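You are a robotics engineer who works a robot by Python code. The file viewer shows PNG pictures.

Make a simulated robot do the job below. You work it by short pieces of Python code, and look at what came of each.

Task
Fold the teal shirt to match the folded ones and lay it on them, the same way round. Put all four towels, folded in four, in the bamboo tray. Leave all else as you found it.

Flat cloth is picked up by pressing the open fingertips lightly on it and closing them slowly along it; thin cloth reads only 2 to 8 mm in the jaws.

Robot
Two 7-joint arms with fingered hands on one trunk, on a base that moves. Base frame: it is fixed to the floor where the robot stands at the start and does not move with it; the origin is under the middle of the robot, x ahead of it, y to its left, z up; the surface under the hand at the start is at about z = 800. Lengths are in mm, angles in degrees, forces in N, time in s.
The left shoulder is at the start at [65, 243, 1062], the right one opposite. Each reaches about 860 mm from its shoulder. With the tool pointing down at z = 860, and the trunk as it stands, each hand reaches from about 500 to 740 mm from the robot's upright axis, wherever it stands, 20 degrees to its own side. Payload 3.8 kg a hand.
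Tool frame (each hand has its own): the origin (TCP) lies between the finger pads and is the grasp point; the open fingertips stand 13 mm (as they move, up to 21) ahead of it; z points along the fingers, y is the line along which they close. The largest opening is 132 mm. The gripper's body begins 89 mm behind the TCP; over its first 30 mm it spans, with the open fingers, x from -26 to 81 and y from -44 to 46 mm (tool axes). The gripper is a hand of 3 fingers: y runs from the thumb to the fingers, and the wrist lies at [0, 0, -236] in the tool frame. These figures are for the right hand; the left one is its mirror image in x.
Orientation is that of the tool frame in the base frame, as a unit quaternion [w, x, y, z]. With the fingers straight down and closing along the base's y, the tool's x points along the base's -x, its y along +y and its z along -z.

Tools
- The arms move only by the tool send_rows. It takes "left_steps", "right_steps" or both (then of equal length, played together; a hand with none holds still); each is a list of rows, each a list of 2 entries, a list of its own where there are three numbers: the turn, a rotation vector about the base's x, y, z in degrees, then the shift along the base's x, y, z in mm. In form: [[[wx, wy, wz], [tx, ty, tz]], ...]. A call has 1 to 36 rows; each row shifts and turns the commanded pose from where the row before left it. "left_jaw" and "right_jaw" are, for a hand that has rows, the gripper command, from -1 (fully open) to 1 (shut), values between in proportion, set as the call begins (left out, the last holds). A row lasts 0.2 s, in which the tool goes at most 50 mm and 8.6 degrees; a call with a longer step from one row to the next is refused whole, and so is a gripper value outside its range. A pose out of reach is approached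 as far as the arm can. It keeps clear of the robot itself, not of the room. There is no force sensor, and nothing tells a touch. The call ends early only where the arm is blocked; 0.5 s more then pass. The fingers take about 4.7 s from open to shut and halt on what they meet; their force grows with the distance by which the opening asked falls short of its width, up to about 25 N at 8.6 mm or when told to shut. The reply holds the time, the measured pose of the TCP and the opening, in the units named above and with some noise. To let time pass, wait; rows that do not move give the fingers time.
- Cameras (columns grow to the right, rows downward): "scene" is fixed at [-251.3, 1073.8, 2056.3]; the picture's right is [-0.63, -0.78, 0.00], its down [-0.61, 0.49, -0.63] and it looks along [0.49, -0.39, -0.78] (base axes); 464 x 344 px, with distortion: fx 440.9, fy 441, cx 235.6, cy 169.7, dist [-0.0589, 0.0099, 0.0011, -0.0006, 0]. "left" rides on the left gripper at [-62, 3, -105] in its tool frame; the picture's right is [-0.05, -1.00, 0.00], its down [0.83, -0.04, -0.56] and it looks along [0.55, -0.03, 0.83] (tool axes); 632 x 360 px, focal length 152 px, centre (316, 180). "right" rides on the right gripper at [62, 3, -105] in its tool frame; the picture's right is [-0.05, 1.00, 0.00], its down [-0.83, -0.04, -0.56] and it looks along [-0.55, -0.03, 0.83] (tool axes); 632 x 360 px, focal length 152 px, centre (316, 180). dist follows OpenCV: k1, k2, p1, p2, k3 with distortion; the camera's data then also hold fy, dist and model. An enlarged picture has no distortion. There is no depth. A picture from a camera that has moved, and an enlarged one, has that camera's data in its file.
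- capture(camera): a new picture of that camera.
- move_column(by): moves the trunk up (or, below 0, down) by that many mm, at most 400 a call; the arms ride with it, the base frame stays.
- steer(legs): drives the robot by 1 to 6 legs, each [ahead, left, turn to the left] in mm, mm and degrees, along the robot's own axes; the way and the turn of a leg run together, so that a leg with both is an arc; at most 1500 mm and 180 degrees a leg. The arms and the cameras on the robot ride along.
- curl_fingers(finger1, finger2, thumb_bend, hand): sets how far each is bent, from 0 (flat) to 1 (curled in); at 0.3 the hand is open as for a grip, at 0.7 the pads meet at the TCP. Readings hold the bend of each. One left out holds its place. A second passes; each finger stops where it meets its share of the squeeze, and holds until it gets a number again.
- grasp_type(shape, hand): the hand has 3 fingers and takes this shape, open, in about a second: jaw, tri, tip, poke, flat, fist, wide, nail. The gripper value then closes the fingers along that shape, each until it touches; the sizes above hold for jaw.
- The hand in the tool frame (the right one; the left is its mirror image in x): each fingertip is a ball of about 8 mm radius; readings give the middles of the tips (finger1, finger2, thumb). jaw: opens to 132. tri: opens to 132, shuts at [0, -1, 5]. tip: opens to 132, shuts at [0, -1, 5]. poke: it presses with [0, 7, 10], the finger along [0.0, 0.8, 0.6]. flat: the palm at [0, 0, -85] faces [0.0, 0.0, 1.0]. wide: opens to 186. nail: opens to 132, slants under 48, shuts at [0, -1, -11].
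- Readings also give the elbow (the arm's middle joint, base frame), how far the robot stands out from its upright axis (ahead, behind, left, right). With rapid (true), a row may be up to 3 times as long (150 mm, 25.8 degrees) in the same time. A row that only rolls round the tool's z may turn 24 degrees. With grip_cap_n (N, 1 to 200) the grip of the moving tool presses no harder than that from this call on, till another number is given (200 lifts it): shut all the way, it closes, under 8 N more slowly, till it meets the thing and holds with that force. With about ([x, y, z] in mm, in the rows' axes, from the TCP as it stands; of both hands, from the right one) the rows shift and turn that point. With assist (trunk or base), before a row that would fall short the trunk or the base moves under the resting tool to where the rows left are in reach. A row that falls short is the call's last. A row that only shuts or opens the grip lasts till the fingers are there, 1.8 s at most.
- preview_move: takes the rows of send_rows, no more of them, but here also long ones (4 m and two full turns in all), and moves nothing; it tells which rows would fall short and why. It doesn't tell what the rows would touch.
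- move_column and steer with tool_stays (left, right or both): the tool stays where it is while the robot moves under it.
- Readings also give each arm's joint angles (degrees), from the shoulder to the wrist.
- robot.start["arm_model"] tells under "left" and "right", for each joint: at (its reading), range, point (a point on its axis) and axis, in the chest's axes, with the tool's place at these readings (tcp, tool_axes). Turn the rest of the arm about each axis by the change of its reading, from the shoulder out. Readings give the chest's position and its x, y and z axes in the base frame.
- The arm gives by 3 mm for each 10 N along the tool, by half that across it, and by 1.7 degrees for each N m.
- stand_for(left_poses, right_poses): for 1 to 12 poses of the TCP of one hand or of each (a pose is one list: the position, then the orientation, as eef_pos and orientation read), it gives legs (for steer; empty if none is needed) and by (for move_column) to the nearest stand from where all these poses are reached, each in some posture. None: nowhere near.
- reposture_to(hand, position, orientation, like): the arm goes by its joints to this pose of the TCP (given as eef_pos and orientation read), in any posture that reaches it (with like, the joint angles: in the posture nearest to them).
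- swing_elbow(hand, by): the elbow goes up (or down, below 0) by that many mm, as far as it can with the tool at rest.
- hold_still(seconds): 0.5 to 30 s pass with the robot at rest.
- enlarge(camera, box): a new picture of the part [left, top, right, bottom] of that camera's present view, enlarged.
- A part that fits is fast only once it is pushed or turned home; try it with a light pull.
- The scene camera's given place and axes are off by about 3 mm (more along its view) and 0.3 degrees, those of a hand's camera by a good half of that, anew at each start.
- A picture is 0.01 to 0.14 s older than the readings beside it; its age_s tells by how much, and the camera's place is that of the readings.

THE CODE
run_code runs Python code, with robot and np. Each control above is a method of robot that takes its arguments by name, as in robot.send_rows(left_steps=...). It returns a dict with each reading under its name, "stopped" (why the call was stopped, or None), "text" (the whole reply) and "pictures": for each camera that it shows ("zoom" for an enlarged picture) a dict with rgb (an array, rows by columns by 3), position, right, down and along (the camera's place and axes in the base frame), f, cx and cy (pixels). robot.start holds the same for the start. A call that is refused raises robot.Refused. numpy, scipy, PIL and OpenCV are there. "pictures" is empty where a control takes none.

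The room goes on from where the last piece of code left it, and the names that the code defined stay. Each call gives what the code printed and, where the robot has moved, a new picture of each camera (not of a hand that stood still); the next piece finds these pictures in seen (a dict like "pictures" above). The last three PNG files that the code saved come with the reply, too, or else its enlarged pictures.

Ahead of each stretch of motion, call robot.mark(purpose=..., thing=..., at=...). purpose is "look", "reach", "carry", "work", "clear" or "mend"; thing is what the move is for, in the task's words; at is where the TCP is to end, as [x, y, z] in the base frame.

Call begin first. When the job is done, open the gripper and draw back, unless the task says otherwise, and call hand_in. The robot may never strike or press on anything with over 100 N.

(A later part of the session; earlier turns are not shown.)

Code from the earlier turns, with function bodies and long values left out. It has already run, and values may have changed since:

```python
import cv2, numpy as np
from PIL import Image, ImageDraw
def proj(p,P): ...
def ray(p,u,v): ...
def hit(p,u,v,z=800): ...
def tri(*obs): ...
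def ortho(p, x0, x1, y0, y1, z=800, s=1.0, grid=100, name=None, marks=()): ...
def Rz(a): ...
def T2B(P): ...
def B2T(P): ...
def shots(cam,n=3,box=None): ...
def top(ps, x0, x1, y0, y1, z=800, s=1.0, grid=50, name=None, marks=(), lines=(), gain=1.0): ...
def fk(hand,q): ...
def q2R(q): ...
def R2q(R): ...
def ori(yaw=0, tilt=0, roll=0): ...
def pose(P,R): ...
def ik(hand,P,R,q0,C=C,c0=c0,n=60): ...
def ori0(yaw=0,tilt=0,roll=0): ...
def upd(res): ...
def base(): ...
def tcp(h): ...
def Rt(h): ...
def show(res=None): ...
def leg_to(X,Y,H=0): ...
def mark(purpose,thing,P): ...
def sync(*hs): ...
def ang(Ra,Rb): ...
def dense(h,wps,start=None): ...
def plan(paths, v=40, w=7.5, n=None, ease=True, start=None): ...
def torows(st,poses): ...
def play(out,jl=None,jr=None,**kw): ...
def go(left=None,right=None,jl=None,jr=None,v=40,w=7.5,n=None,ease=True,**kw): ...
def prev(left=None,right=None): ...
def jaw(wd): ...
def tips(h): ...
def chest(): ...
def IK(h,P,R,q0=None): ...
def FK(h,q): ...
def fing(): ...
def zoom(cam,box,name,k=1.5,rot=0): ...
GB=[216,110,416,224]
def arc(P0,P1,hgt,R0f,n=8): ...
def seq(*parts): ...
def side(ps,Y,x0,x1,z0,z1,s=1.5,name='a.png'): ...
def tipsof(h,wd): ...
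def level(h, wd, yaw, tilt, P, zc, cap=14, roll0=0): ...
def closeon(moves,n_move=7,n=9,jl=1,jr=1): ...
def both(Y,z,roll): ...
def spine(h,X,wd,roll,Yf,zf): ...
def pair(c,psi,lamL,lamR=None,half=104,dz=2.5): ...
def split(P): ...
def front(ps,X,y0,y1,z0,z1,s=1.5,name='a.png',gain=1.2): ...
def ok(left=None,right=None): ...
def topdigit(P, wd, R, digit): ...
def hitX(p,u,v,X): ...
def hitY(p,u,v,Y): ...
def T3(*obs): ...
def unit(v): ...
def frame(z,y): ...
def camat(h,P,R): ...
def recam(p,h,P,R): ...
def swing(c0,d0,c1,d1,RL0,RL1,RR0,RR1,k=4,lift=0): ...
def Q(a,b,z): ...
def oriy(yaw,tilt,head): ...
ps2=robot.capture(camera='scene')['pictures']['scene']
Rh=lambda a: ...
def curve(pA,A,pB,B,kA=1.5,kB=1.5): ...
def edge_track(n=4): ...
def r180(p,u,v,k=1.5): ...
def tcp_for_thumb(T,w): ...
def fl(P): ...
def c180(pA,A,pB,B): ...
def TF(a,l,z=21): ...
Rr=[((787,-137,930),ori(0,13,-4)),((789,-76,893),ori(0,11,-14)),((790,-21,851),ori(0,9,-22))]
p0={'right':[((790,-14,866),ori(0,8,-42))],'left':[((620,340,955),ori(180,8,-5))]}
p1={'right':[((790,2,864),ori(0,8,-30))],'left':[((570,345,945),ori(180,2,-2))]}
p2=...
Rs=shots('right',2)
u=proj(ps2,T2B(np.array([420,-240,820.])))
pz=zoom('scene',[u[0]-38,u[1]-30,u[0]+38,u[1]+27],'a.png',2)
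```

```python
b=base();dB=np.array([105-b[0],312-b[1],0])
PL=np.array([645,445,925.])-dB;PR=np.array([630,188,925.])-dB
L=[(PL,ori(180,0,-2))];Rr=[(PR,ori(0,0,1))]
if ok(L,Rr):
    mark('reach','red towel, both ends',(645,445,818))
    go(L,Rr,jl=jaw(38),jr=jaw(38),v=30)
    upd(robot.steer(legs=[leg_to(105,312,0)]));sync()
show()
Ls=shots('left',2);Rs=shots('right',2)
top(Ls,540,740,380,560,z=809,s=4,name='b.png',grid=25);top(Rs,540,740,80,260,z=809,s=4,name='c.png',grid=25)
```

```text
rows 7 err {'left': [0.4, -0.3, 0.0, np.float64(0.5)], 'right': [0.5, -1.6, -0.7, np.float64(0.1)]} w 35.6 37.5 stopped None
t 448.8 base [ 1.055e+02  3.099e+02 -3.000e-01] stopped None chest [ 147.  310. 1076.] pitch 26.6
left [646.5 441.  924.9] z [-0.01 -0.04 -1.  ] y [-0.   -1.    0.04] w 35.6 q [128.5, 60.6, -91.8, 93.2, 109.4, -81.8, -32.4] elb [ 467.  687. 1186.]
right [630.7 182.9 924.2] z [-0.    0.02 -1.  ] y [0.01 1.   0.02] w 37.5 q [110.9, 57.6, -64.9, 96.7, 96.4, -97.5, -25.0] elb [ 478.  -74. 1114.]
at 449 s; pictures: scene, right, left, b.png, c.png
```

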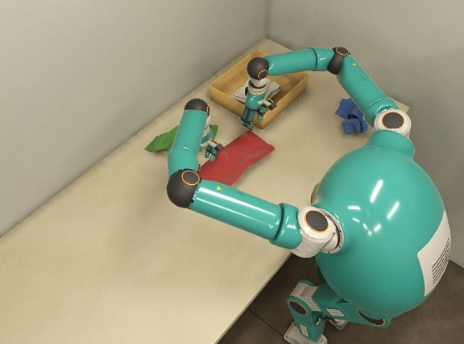

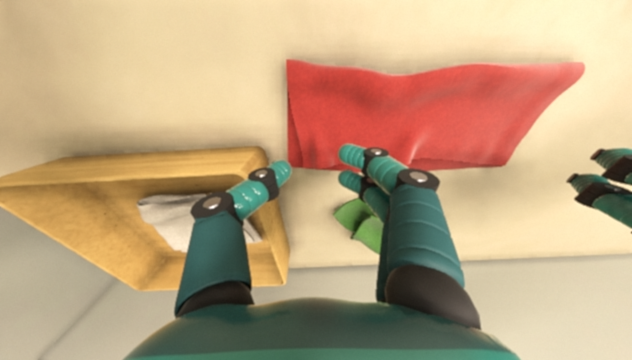

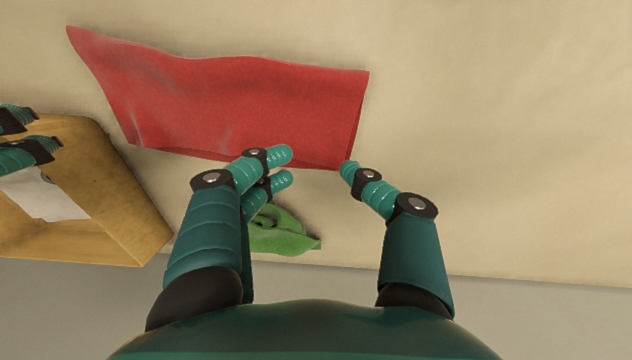

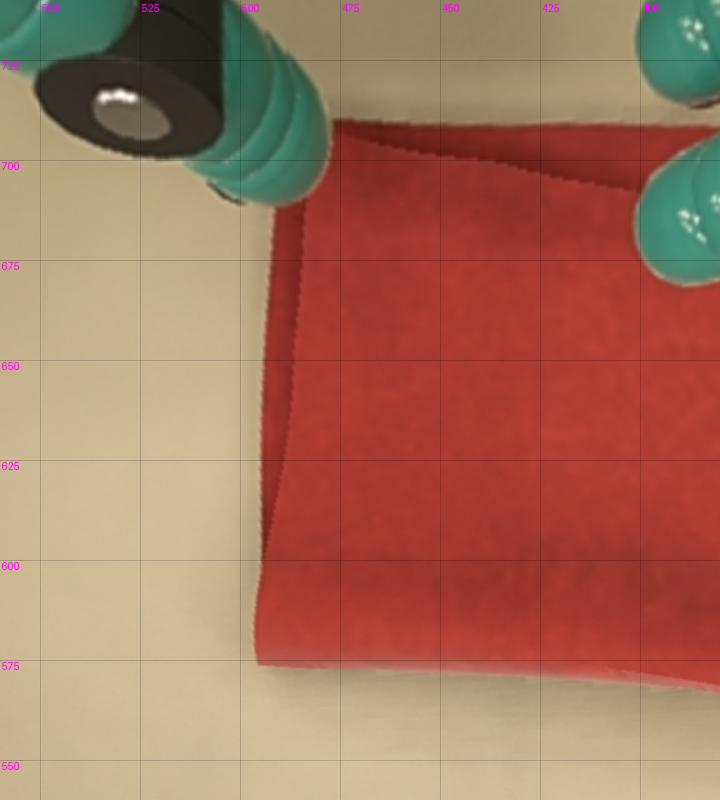

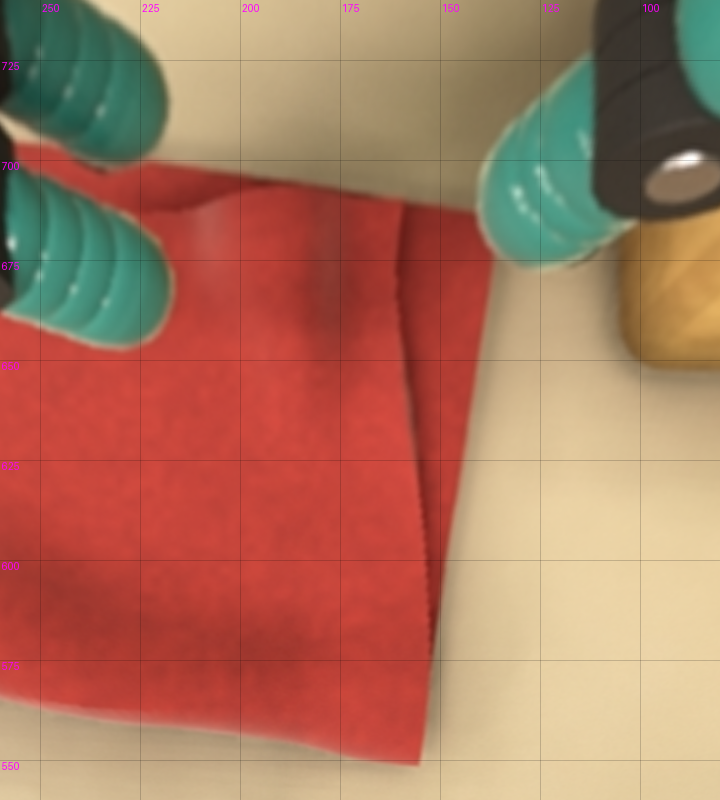

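```python
RLp=ori(180,0,-2);RRp=ori(-6,0,1)
go(left=[((643,453,838),RLp),((643,453,817),RLp)],right=[((625,189,840),RRp),((625,189,820),RRp)],v=22,jl=jaw(38.5),jr=jaw(38.5))
fing()
pl=zoom('left',GB,'b.png',1.5,rot=180);pr=zoom('right',GB,'c.png',1.5,rot=180)
```

```text
rows 7 err {'left': [-0.3, 0.5, 1.7, np.float64(0.3)], 'right': [0.1, 1.2, 3.6, np.float64(0.4)]} w 35.6 38.1 stopped None
left [[-11.5, 27.1, 5.9], [11.8, 26.6, 6.6], [-0.1, -28.1, 5.6]] [0.58, 0.59, 0.59] tipz [813.7 813.  812.2]
right [[12.0, 26.7, 4.6], [-11.9, 26.8, 5.1], [-0.1, -28.3, 4.0]] [0.59, 0.58, 0.58] tipz [819.5 819.1 819. ]
at 450 s; pictures: scene, right, left, b.png, c.png
```

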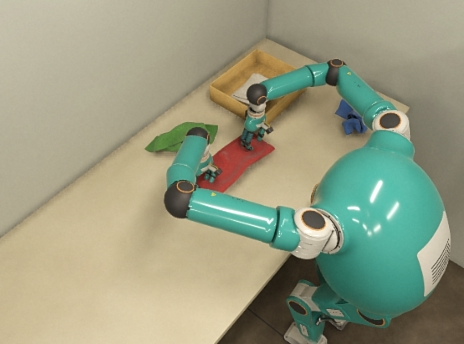

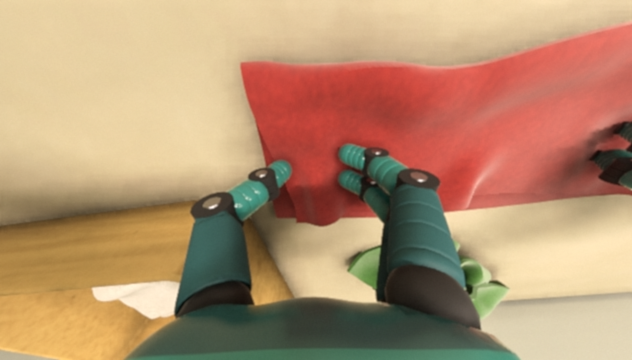

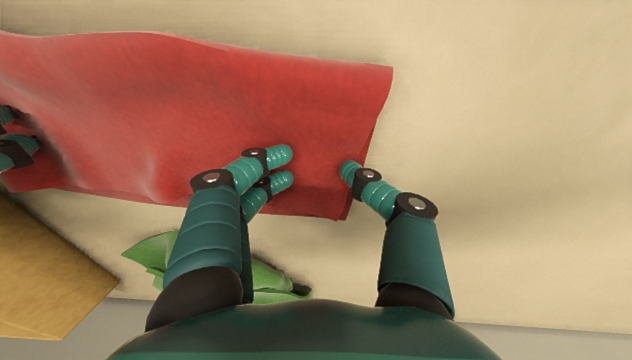

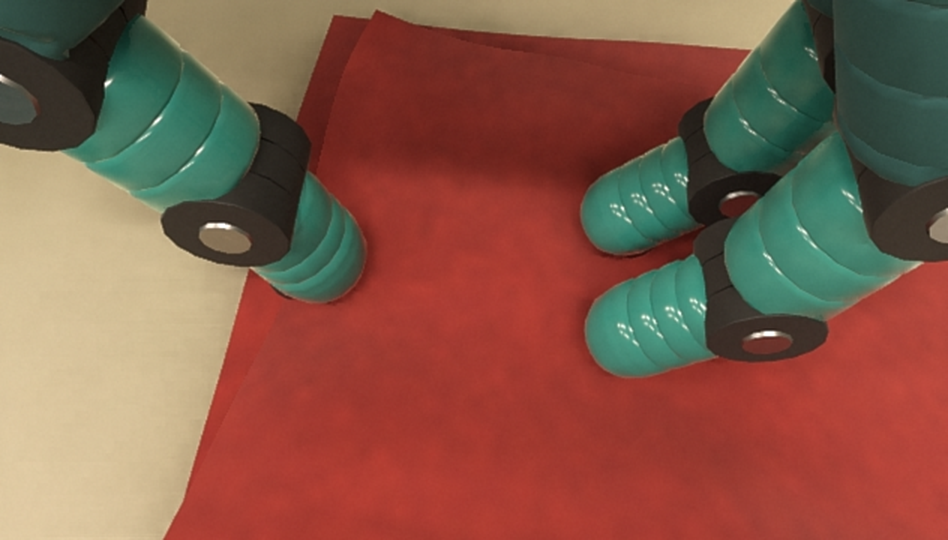

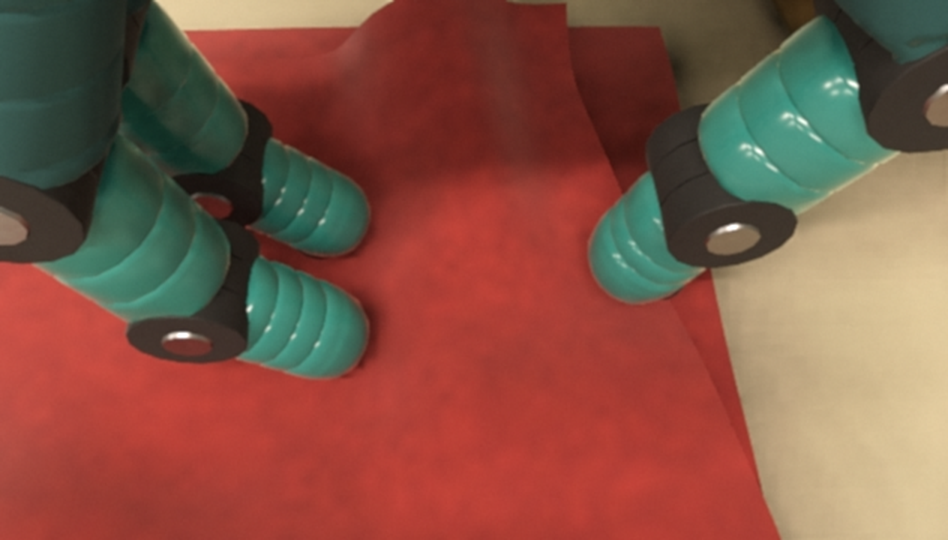

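```python
closeon({'left':((643,435,816),RLp),'right':((627,207,820.5),RRp)},n_move=7,n=10)
fing()
mark('carry','red towel',(786,-22,865))
go(left=[((642,434,850),RLp),((640,434,915),ori(180,5,-5))],right=[((628,208,853),RRp),((637,208,915),ori(-2,5,2))],v=18)
fing()
pl=zoom('left',[100,20,480,250],'b.png',1.5,rot=180);pr=zoom('right',[200,20,632,250],'c.png',1.5,rot=180)
pz=zoom('scene',[170,105,290,205],'a.png',2)
```

```text
rows 10 err {'left': [0.4, 0.6, 3.1, np.float64(0.4)], 'right': [0.3, 1.5, 3.2, np.float64(0.4)]} w 2.5 4.0 stopped None
left [[-11.8, 7.2, 6.2], [12.2, 6.1, 5.1], [0.0, -15.1, 3.9]] [0.7, 0.71, 0.67] tipz [813.1 814.3 814.6]
right [[12.5, 5.6, 6.2], [-11.8, 5.8, 5.0], [-0.4, -16.7, 3.5]] [0.71, 0.71, 0.66] tipz [817.6 818.8 819.8]
rows 8 err {'left': [0.2, -0.0, 0.2, np.float64(0.3)], 'right': [0.3, 0.6, 0.1, np.float64(0.2)]} w 2.2 3.4 stopped None
left [[-12.1, 6.4, 5.8], [12.2, 6.2, 5.9], [0.0, -13.2, 3.8]] [0.71, 0.71, 0.67] tipz [909.  910.9 910.3]
right [[11.9, 4.1, 4.4], [-11.8, 5.8, 5.0], [0.2, -14.2, 4.6]] [0.71, 0.71, 0.66] tipz [909.9 911.3 910. ]
at 456 s; pictures: scene, right, left, b.png, c.png, a.png
```

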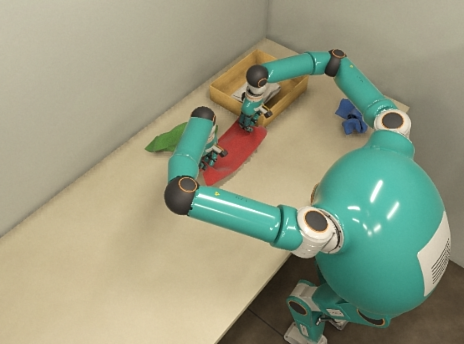

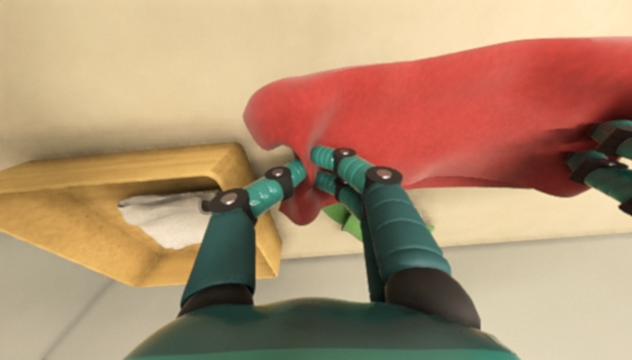

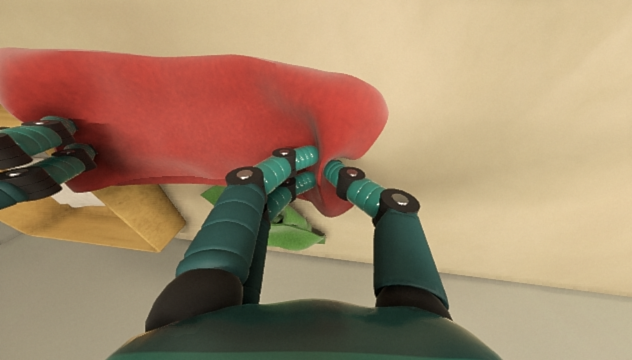

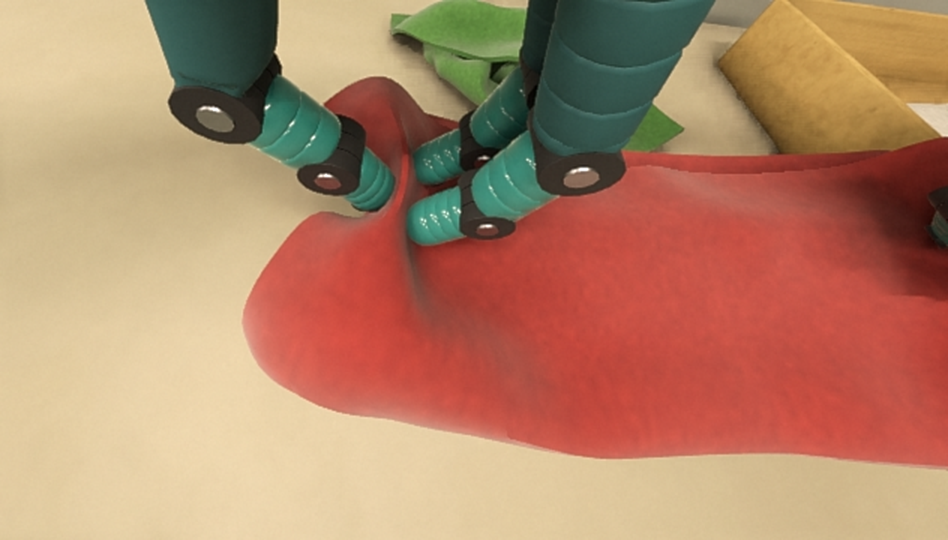

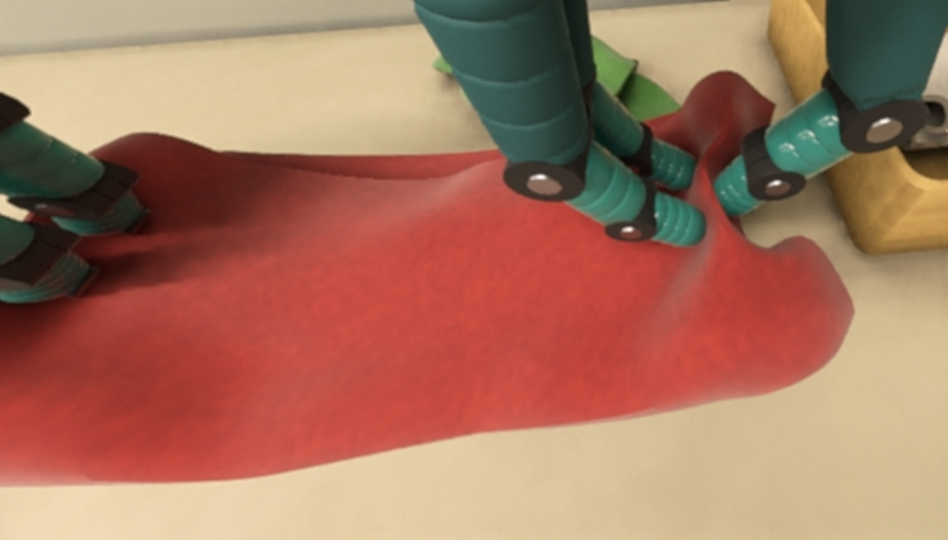

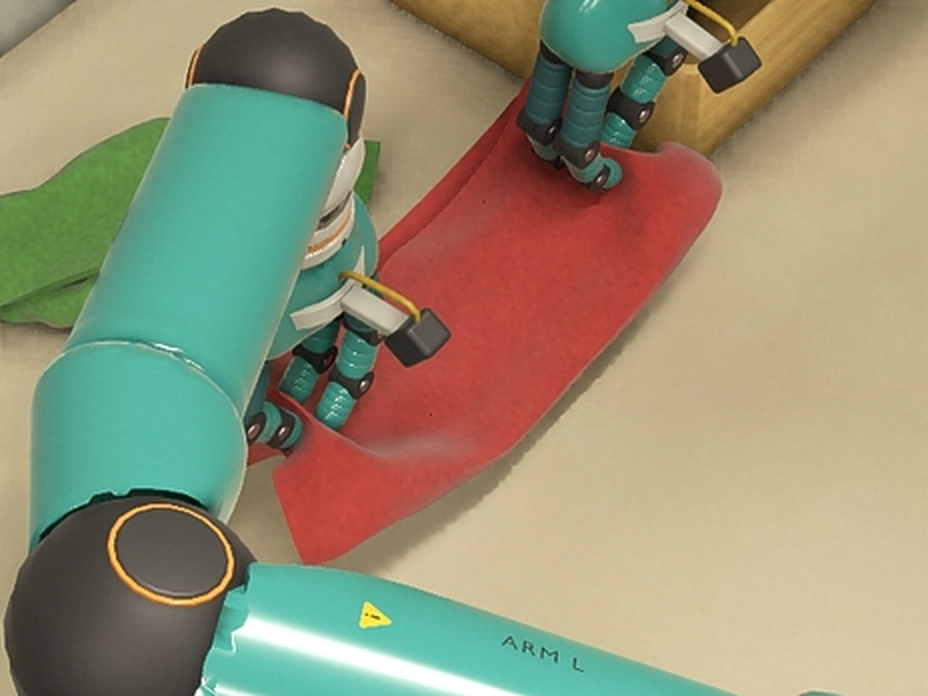

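```python
b=base();dB=np.array([152-b[0],120-b[1],0])
PL=np.array([795,22,990.])-dB;PR=np.array([795,-203,990.])-dB
L=[((660,400,975),ori(180,10,-9)),(PL,ori(180,14,-14))];Rr=[((659,175,975),ori(0,10,3)),(PR,ori(0,14,4))]
if ok(L,Rr):
    go(L,Rr,v=30)
    upd(robot.steer(legs=[leg_to(152,120,0)]));sync()
show();fing()
pz=zoom('scene',[200,20,330,135],'a.png',2)
pl=zoom('left',[100,20,480,250],'b.png',1.5,rot=180)
```

```text
rows 12 err {'left': [-0.2, 0.7, -0.9, np.float64(0.2)], 'right': [0.8, 0.9, -0.4, np.float64(0.3)]} w 2.2 3.4 stopped None
t 461.4 base [153.2 118.1   0. ] stopped None chest [ 194.  117. 1076.] pitch 26.7
left [796.   21.6 990.2] z [ 0.25 -0.23 -0.94] y [ 0.   -0.97  0.24] w 2.2 q [134.2, 26.2, -86.5, 52.9, 106.2, -74.0, -32.6] elb [ 545.  303. 1185.]
right [ 797.3 -203.2  990.1] z [ 0.24  0.06 -0.97] y [-0.01  1.    0.07] w 3.4 q [110.4, 73.0, -61.4, 75.2, 91.6, -91.5, -61.1] elb [ 477. -333. 1136.]
left [[-12.1, 6.4, 5.8], [12.8, 6.9, 5.9], [0.0, -13.2, 3.8]] [0.7, 0.7, 0.67] tipz [983.4 989.4 983.4]
right [[11.9, 4.1, 4.4], [-11.8, 5.8, 5.0], [0.2, -14.2, 4.6]] [0.71, 0.71, 0.66] tipz [983.2 988.5 984.7]
at 462 s; pictures: scene, right, left, a.png, b.png
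```

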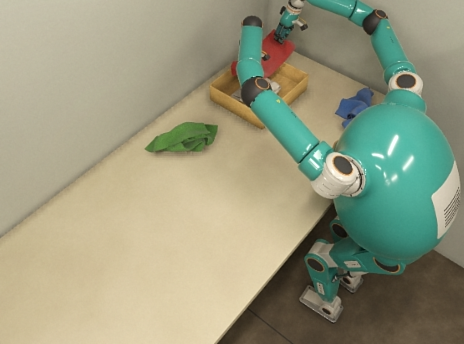

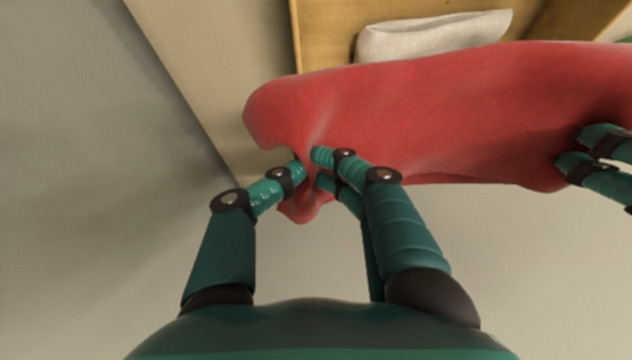

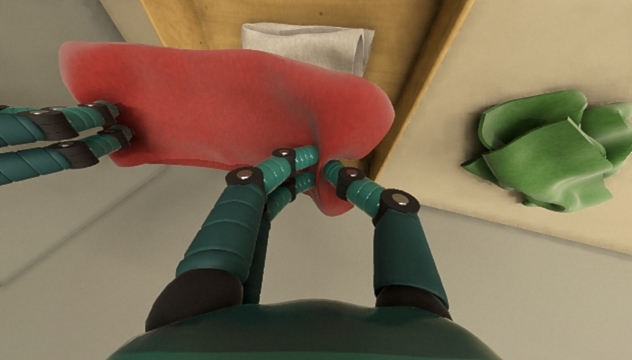

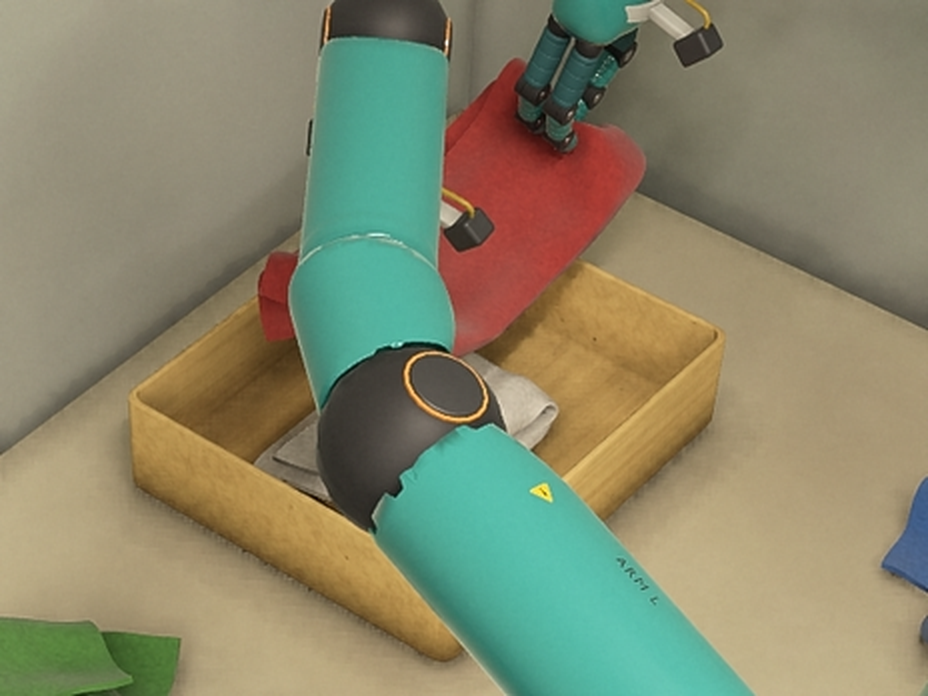

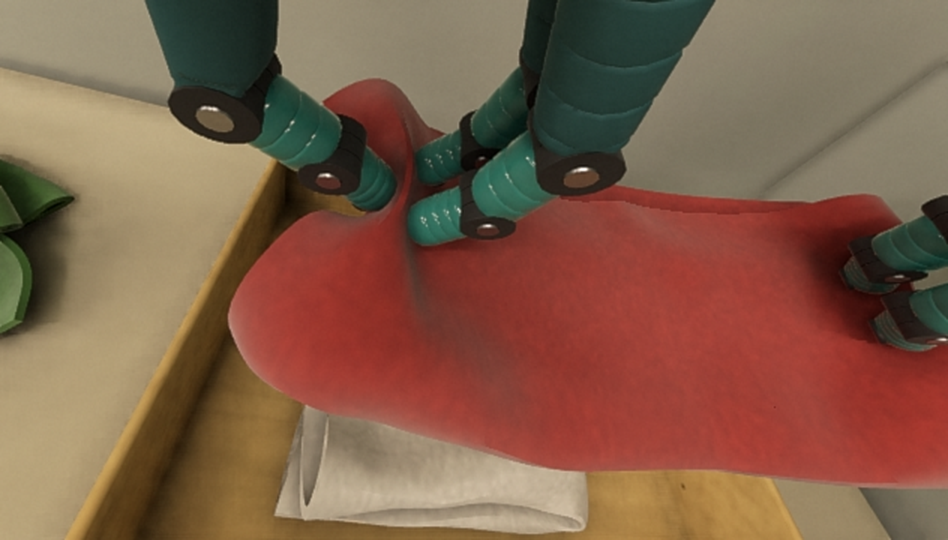

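```python
L=[((802,12,925),ori(180,15,-16)),((800,2,895),ori(180,15,-17)),((790,-18,863),ori(180,13,-18))]
Rr=[((802,-203,982),ori(0,14,5)),((800,-200,972),ori(0,14,6)),((790,-178,956),ori(0,14,6))]
if ok(L,Rr):
    go(L,Rr,v=18)
show();fing()
pz=zoom('scene',[200,30,330,135],'a.png',2)
Ls=shots('left',2);Rs=shots('right',2)
top(Ls,640,940,-220,120,z=845,s=2.5,name='b.png');top(Rs,640,940,-220,120,z=845,s=2.5,name='c.png')
```

```text
rows 10 err {'left': [0.1, 0.0, -0.1, np.float64(0.4)], 'right': [0.5, -0.6, -0.5, np.float64(0.4)]} w 2.5 3.4 stopped None
t 464.4 base [153.2 117.8   0. ] stopped None chest [ 194.  116. 1076.] pitch 26.6
left [790.1 -18.  862.9] z [ 0.23 -0.3  -0.93] y [ 0.   -0.95  0.31] w 2.5 q [123.2, 21.2, -89.1, 55.0, 100.8, -60.1, -28.3] elb [ 557.  291. 1115.]
right [ 790.5 -178.6  955.5] z [ 0.24  0.11 -0.96] y [-0.    0.99  0.11] w 3.4 q [105.7, 73.2, -60.7, 81.1, 91.9, -86.5, -56.1] elb [ 474. -340. 1121.]
left [[-12.1, 6.4, 5.8], [12.8, 6.9, 5.9], [0.0, -13.2, 3.8]] [0.7, 0.7, 0.67] tipz [856.9 862.4 855.3]
right [[11.9, 4.1, 4.4], [-11.8, 5.8, 5.0], [-0.3, -13.6, 3.5]] [0.71, 0.71, 0.66] tipz [948.8 954.2 950.7]
at 464 s; pictures: scene, right, left, a.png, b.png, c.png
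```

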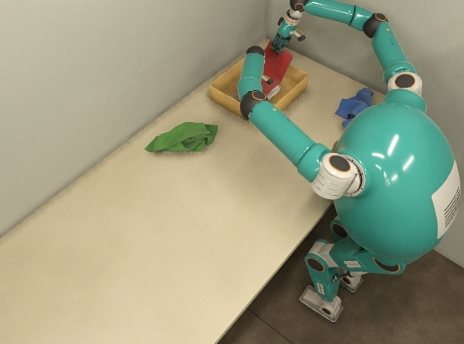

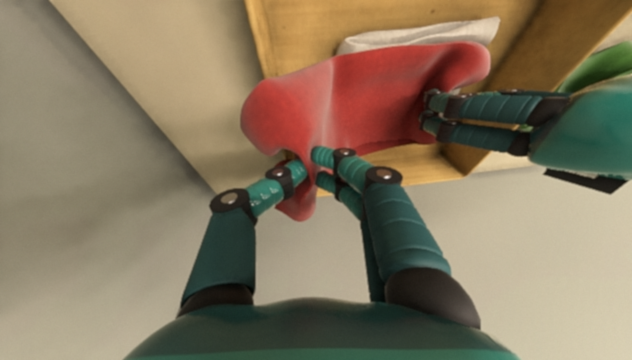

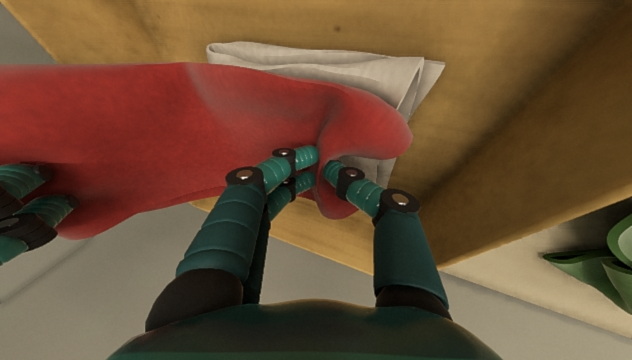

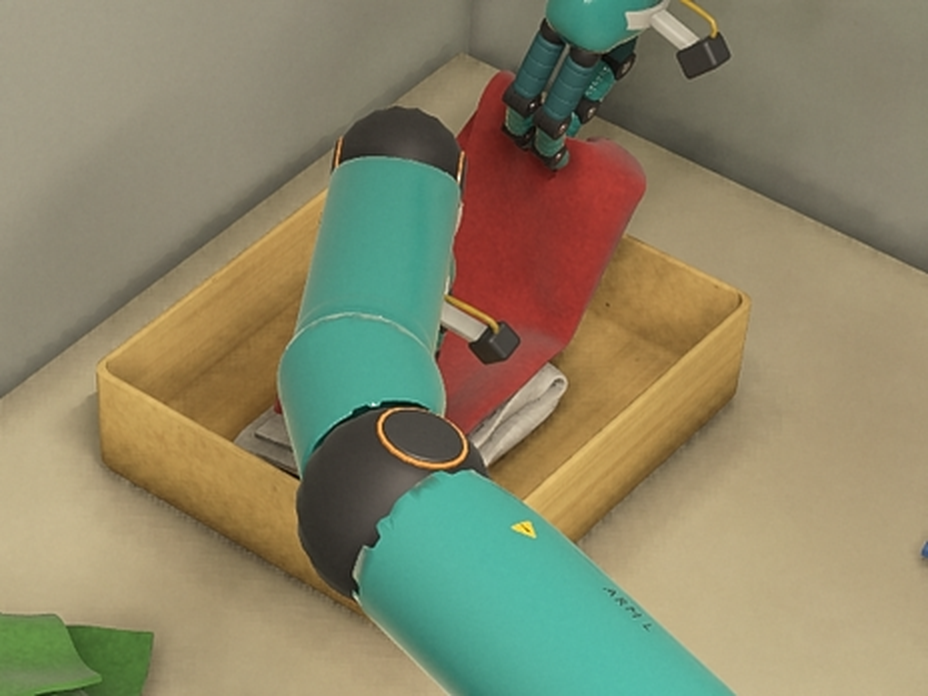

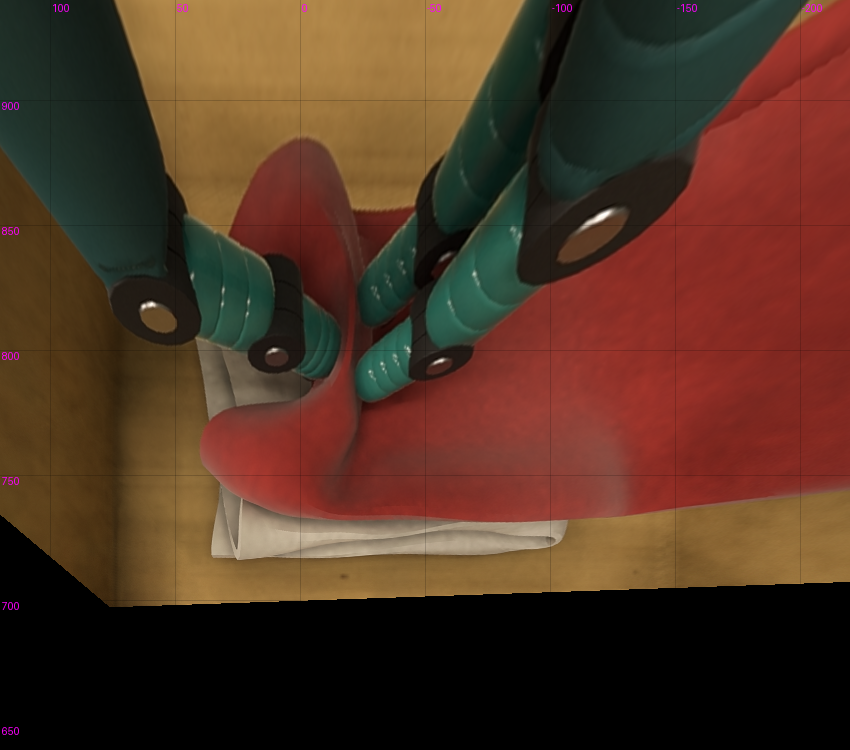

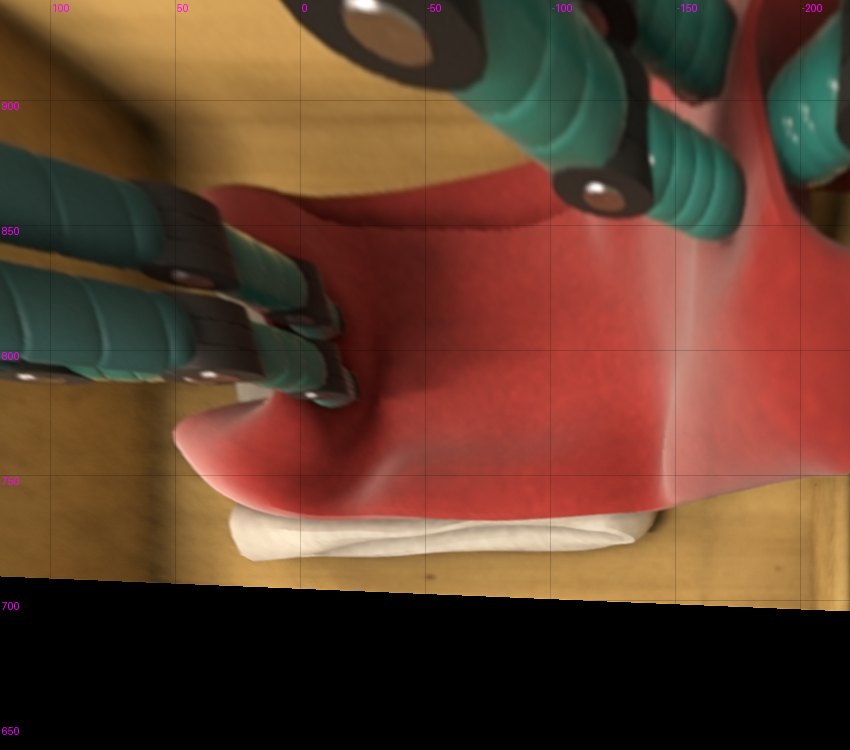

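```python
mark('clear','red towel',(620,340,965))
p1={'left':[((790,1,861),ori(180,13,-14))]}
p2={'left':[((790,20,872),ori(180,13,-12)),((775,40,940),ori(180,15,-12)),((690,200,975),ori(180,15,-10))]}
if ok(p1['left']+p2['left']):
    play(seq((p1,dict(n=7,ease=False)),(p2,dict(v=28))),jl=jaw(38))
show()
pz=zoom('scene',[200,30,330,135],'a.png',2)
pl=zoom('left',[100,70,330,200],'b.png',1.5,rot=180);Rs=shots('right',2)
top(Rs,640,940,-220,120,z=843,s=2.5,name='c.png')
```

```text
rows 19 err {'left': [-0.6, 0.8, -0.1, np.float64(0.2)]} w 39.7 3.4 stopped None
t 468.8 base [153.2 117.8   0. ] stopped None chest [ 194.  116. 1075.] pitch 26.7
left [689.4 200.8 974.9] z [ 0.26 -0.17 -0.95] y [ 0.   -0.98  0.17] w 39.7 q [134.9, 64.6, -90.4, 106.7, 101.3, -70.4, -17.9] elb [ 493.  507. 1215.]
right [ 790.5 -178.9  955.5] z [ 0.24  0.11 -0.96] y [-0.    0.99  0.11] w 3.4 q [105.9, 73.3, -60.6, 81.1, 92.0, -86.7, -56.1] elb [ 475. -340. 1120.]
at 469 s; pictures: scene, left, a.png, b.png, c.png
```

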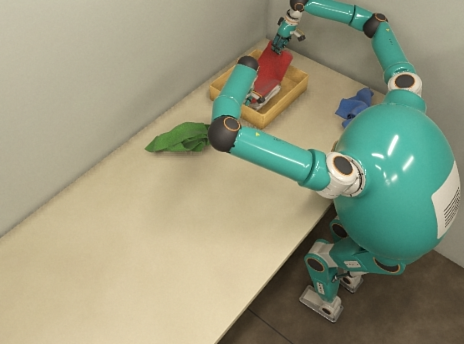

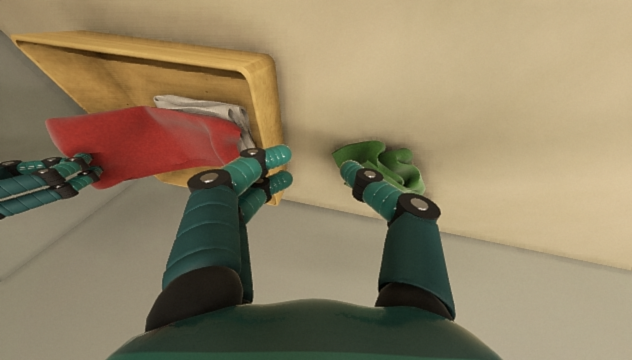

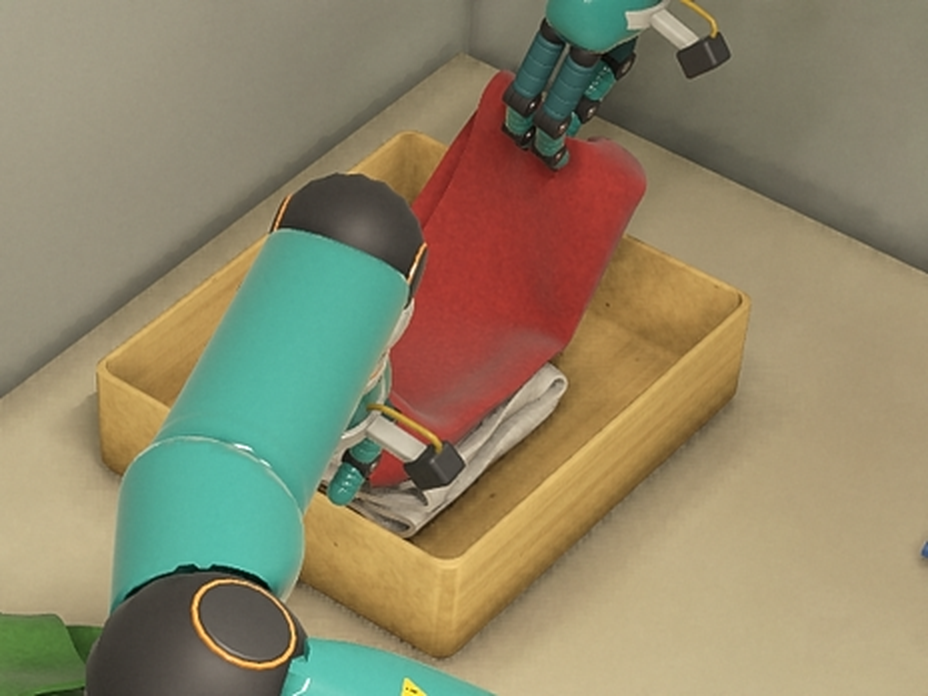

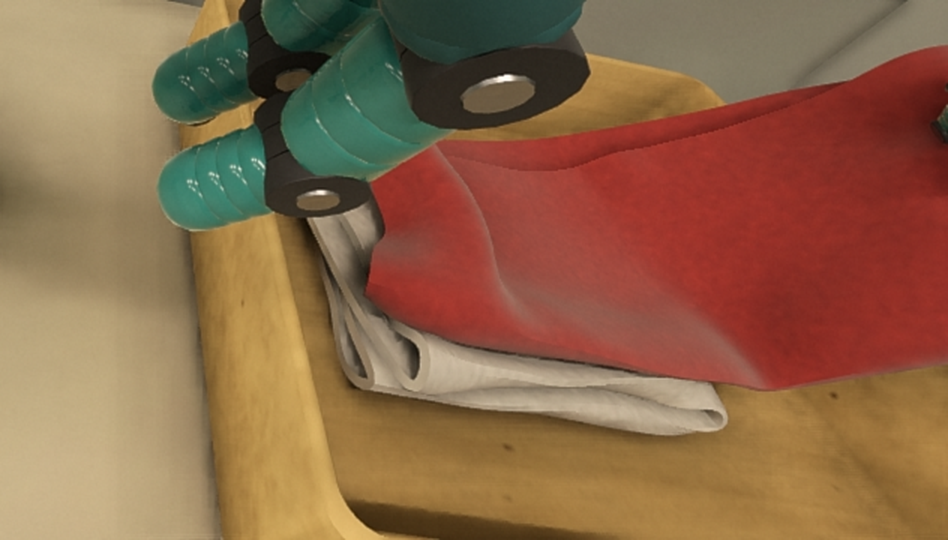

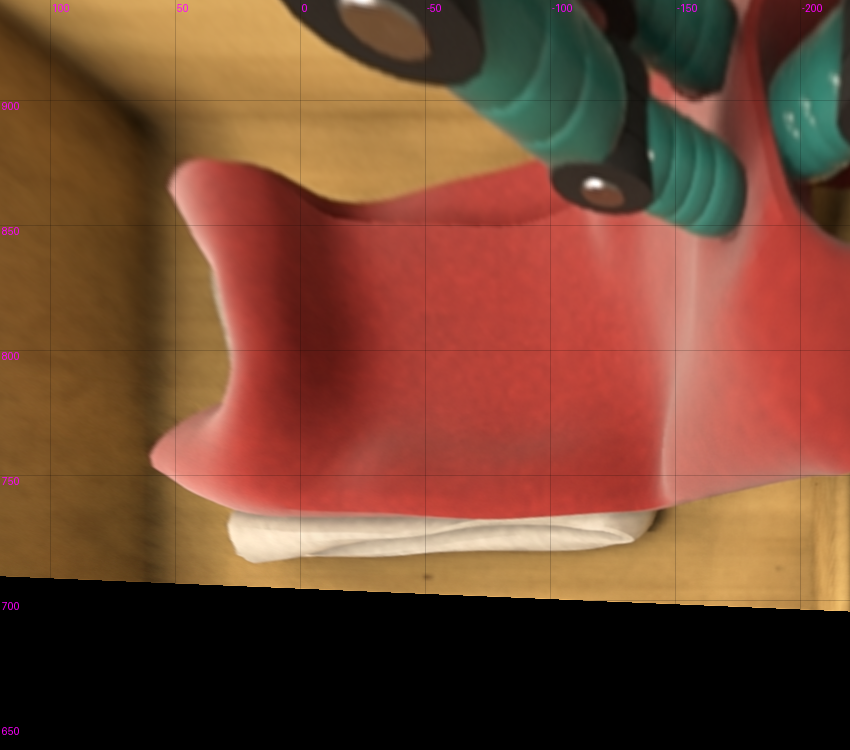

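```python
pl=zoom('left',[195,105,275,170],'b.png',1.5,rot=180)
pr=zoom('right',[400,25,520,160],'c.png',1.5,rot=180)
pz=zoom('scene',[235,80,275,110],'a.png',2)
```

```text
at 469 s; pictures: b.png, c.png, a.png
```

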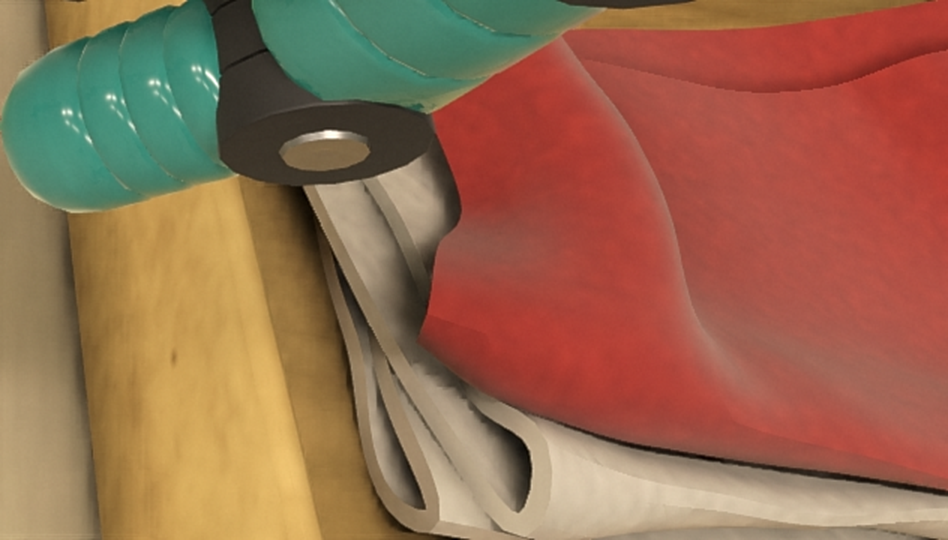

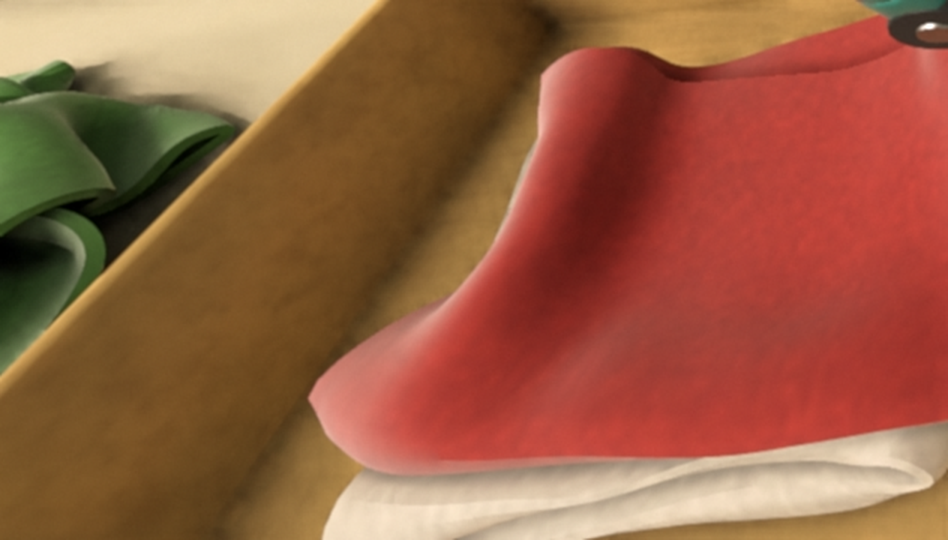

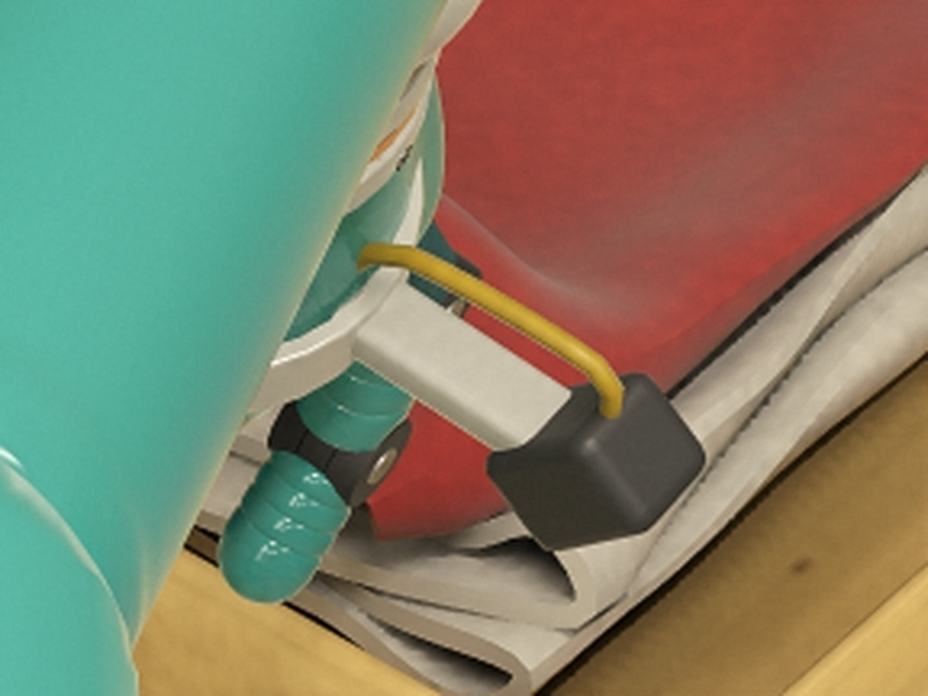

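```python
print([hitX(*r180(pl,u,v),790).round(0) for u,v in[(670,220),(640,150),(460,205)]],B2T(hit(*r180(pl,460,205),838)).round(0),B2T(hit(*r180(pl,420,345),845)).round(0))
print([B2T(hit(*r180(pr,500,235),z)).round(0) for z in(850,860,870)])
Rm=ori(180,13,-10)
L=[((775,25,935),ori(180,14,-11)),((795,0,890),Rm),((796,-1,863),Rm)]
if ok(L):
    mark('mend','red towel, arched end',L[-1][0])
    go(L,v=30);fing()
pa=zoom('left',[180,60,460,230],'a.png',1.5,rot=180)
```

```text
[array([790., -28., 849.]), array([790.,  -6., 871.]), array([790.,  21., 842.])] [794.  17. 838.] [748.  47. 845.]
[array([793.,  19., 850.]), array([788.,   8., 860.]), array([784.,  -2., 870.])]
rows 12 err {'left': [-0.2, 0.4, 0.2, np.float64(0.2)]} w 39.7 3.4 stopped None
left [[-12.2, 26.8, 5.0], [13.0, 27.9, 5.4], [0.5, -28.5, 3.9]] [0.58, 0.59, 0.58] tipz [860.3 865.6 854.7]
right [[11.9, 4.1, 4.4], [-11.8, 5.8, 5.0], [-0.3, -13.6, 3.5]] [0.71, 0.71, 0.66] tipz [948.9 954.3 950.8]
at 471 s; pictures: scene, left, a.png
```

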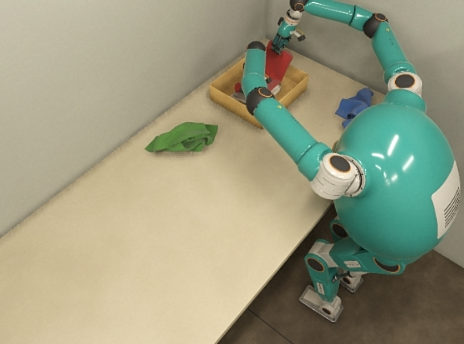

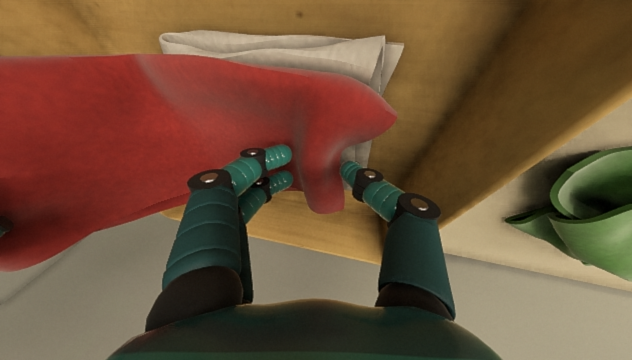

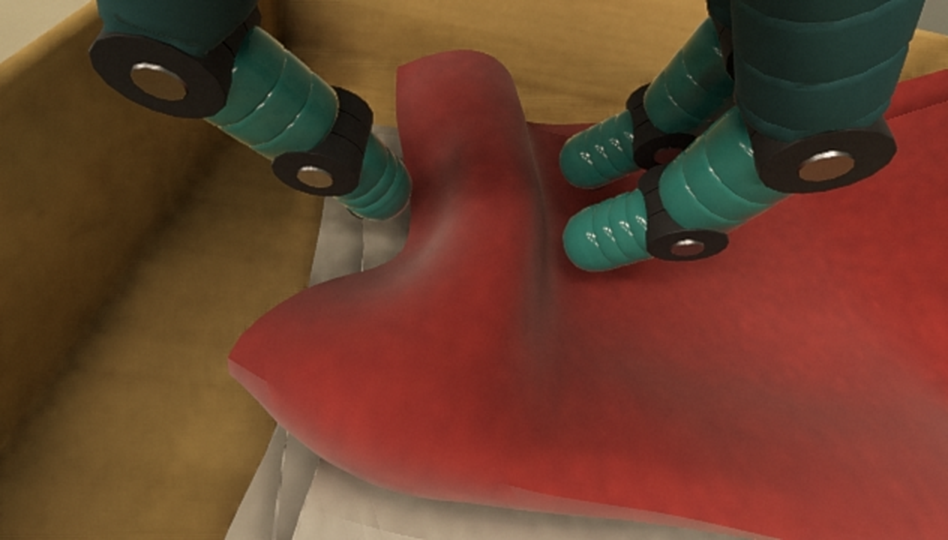

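```python
closeon({'left':((796,-3,858.5),ori(180,13,-8))},n_move=3,n=7);fing()
go(left=[((794,-8,896),ori(180,13,-14))],v=16);fing()
pa=zoom('left',[180,60,460,230],'a.png',1.5,rot=180)
p1={'left':[((794,4,904),ori(180,13,-8))]}
p2={'left':[((790,22,935),ori(180,14,-8)),((740,120,975),ori(180,15,-10))]}
play(seq((p1,dict(n=6,ease=False)),(p2,dict(v=28))),jl=jaw(38))
pl=zoom('left',[140,70,370,200],'b.png',1.5,rot=180);Rs=shots('right',2)
top(Rs,640,940,-220,120,z=843,s=2.5,name='c.png')
```

```text
rows 7 err {'left': [-0.5, 0.1, 0.1, np.float64(0.3)]} w 1.6 3.4 stopped None
left [[-11.5, 13.1, 7.1], [12.8, 13.1, 6.2], [-0.3, -13.7, 6.6]] [0.66, 0.66, 0.7] tipz [851.1 857.3 850.2]
right [[11.9, 4.1, 4.4], [-11.8, 5.8, 5.0], [-0.3, -13.6, 3.5]] [0.71, 0.71, 0.66] tipz [948.8 954.2 950.7]
rows 5 err {'left': [-0.6, 0.8, 0.2, np.float64(0.4)]} w 1.9 3.4 stopped None
left [[-11.7, 7.5, 5.8], [12.1, 6.1, 6.7], [-0.3, -12.9, 4.1]] [0.7, 0.7, 0.68] tipz [890.  893.9 889.2]
right [[11.9, 4.1, 4.4], [-11.8, 5.8, 5.0], [-0.3, -13.6, 3.5]] [0.71, 0.71, 0.66] tipz [948.9 954.3 950.8]
rows 14 err {'left': [-0.4, 0.7, 0.1, np.float64(0.3)]} w 38.8 3.4 stopped None
at 478 s; pictures: scene, left, a.png, b.png, c.png
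```

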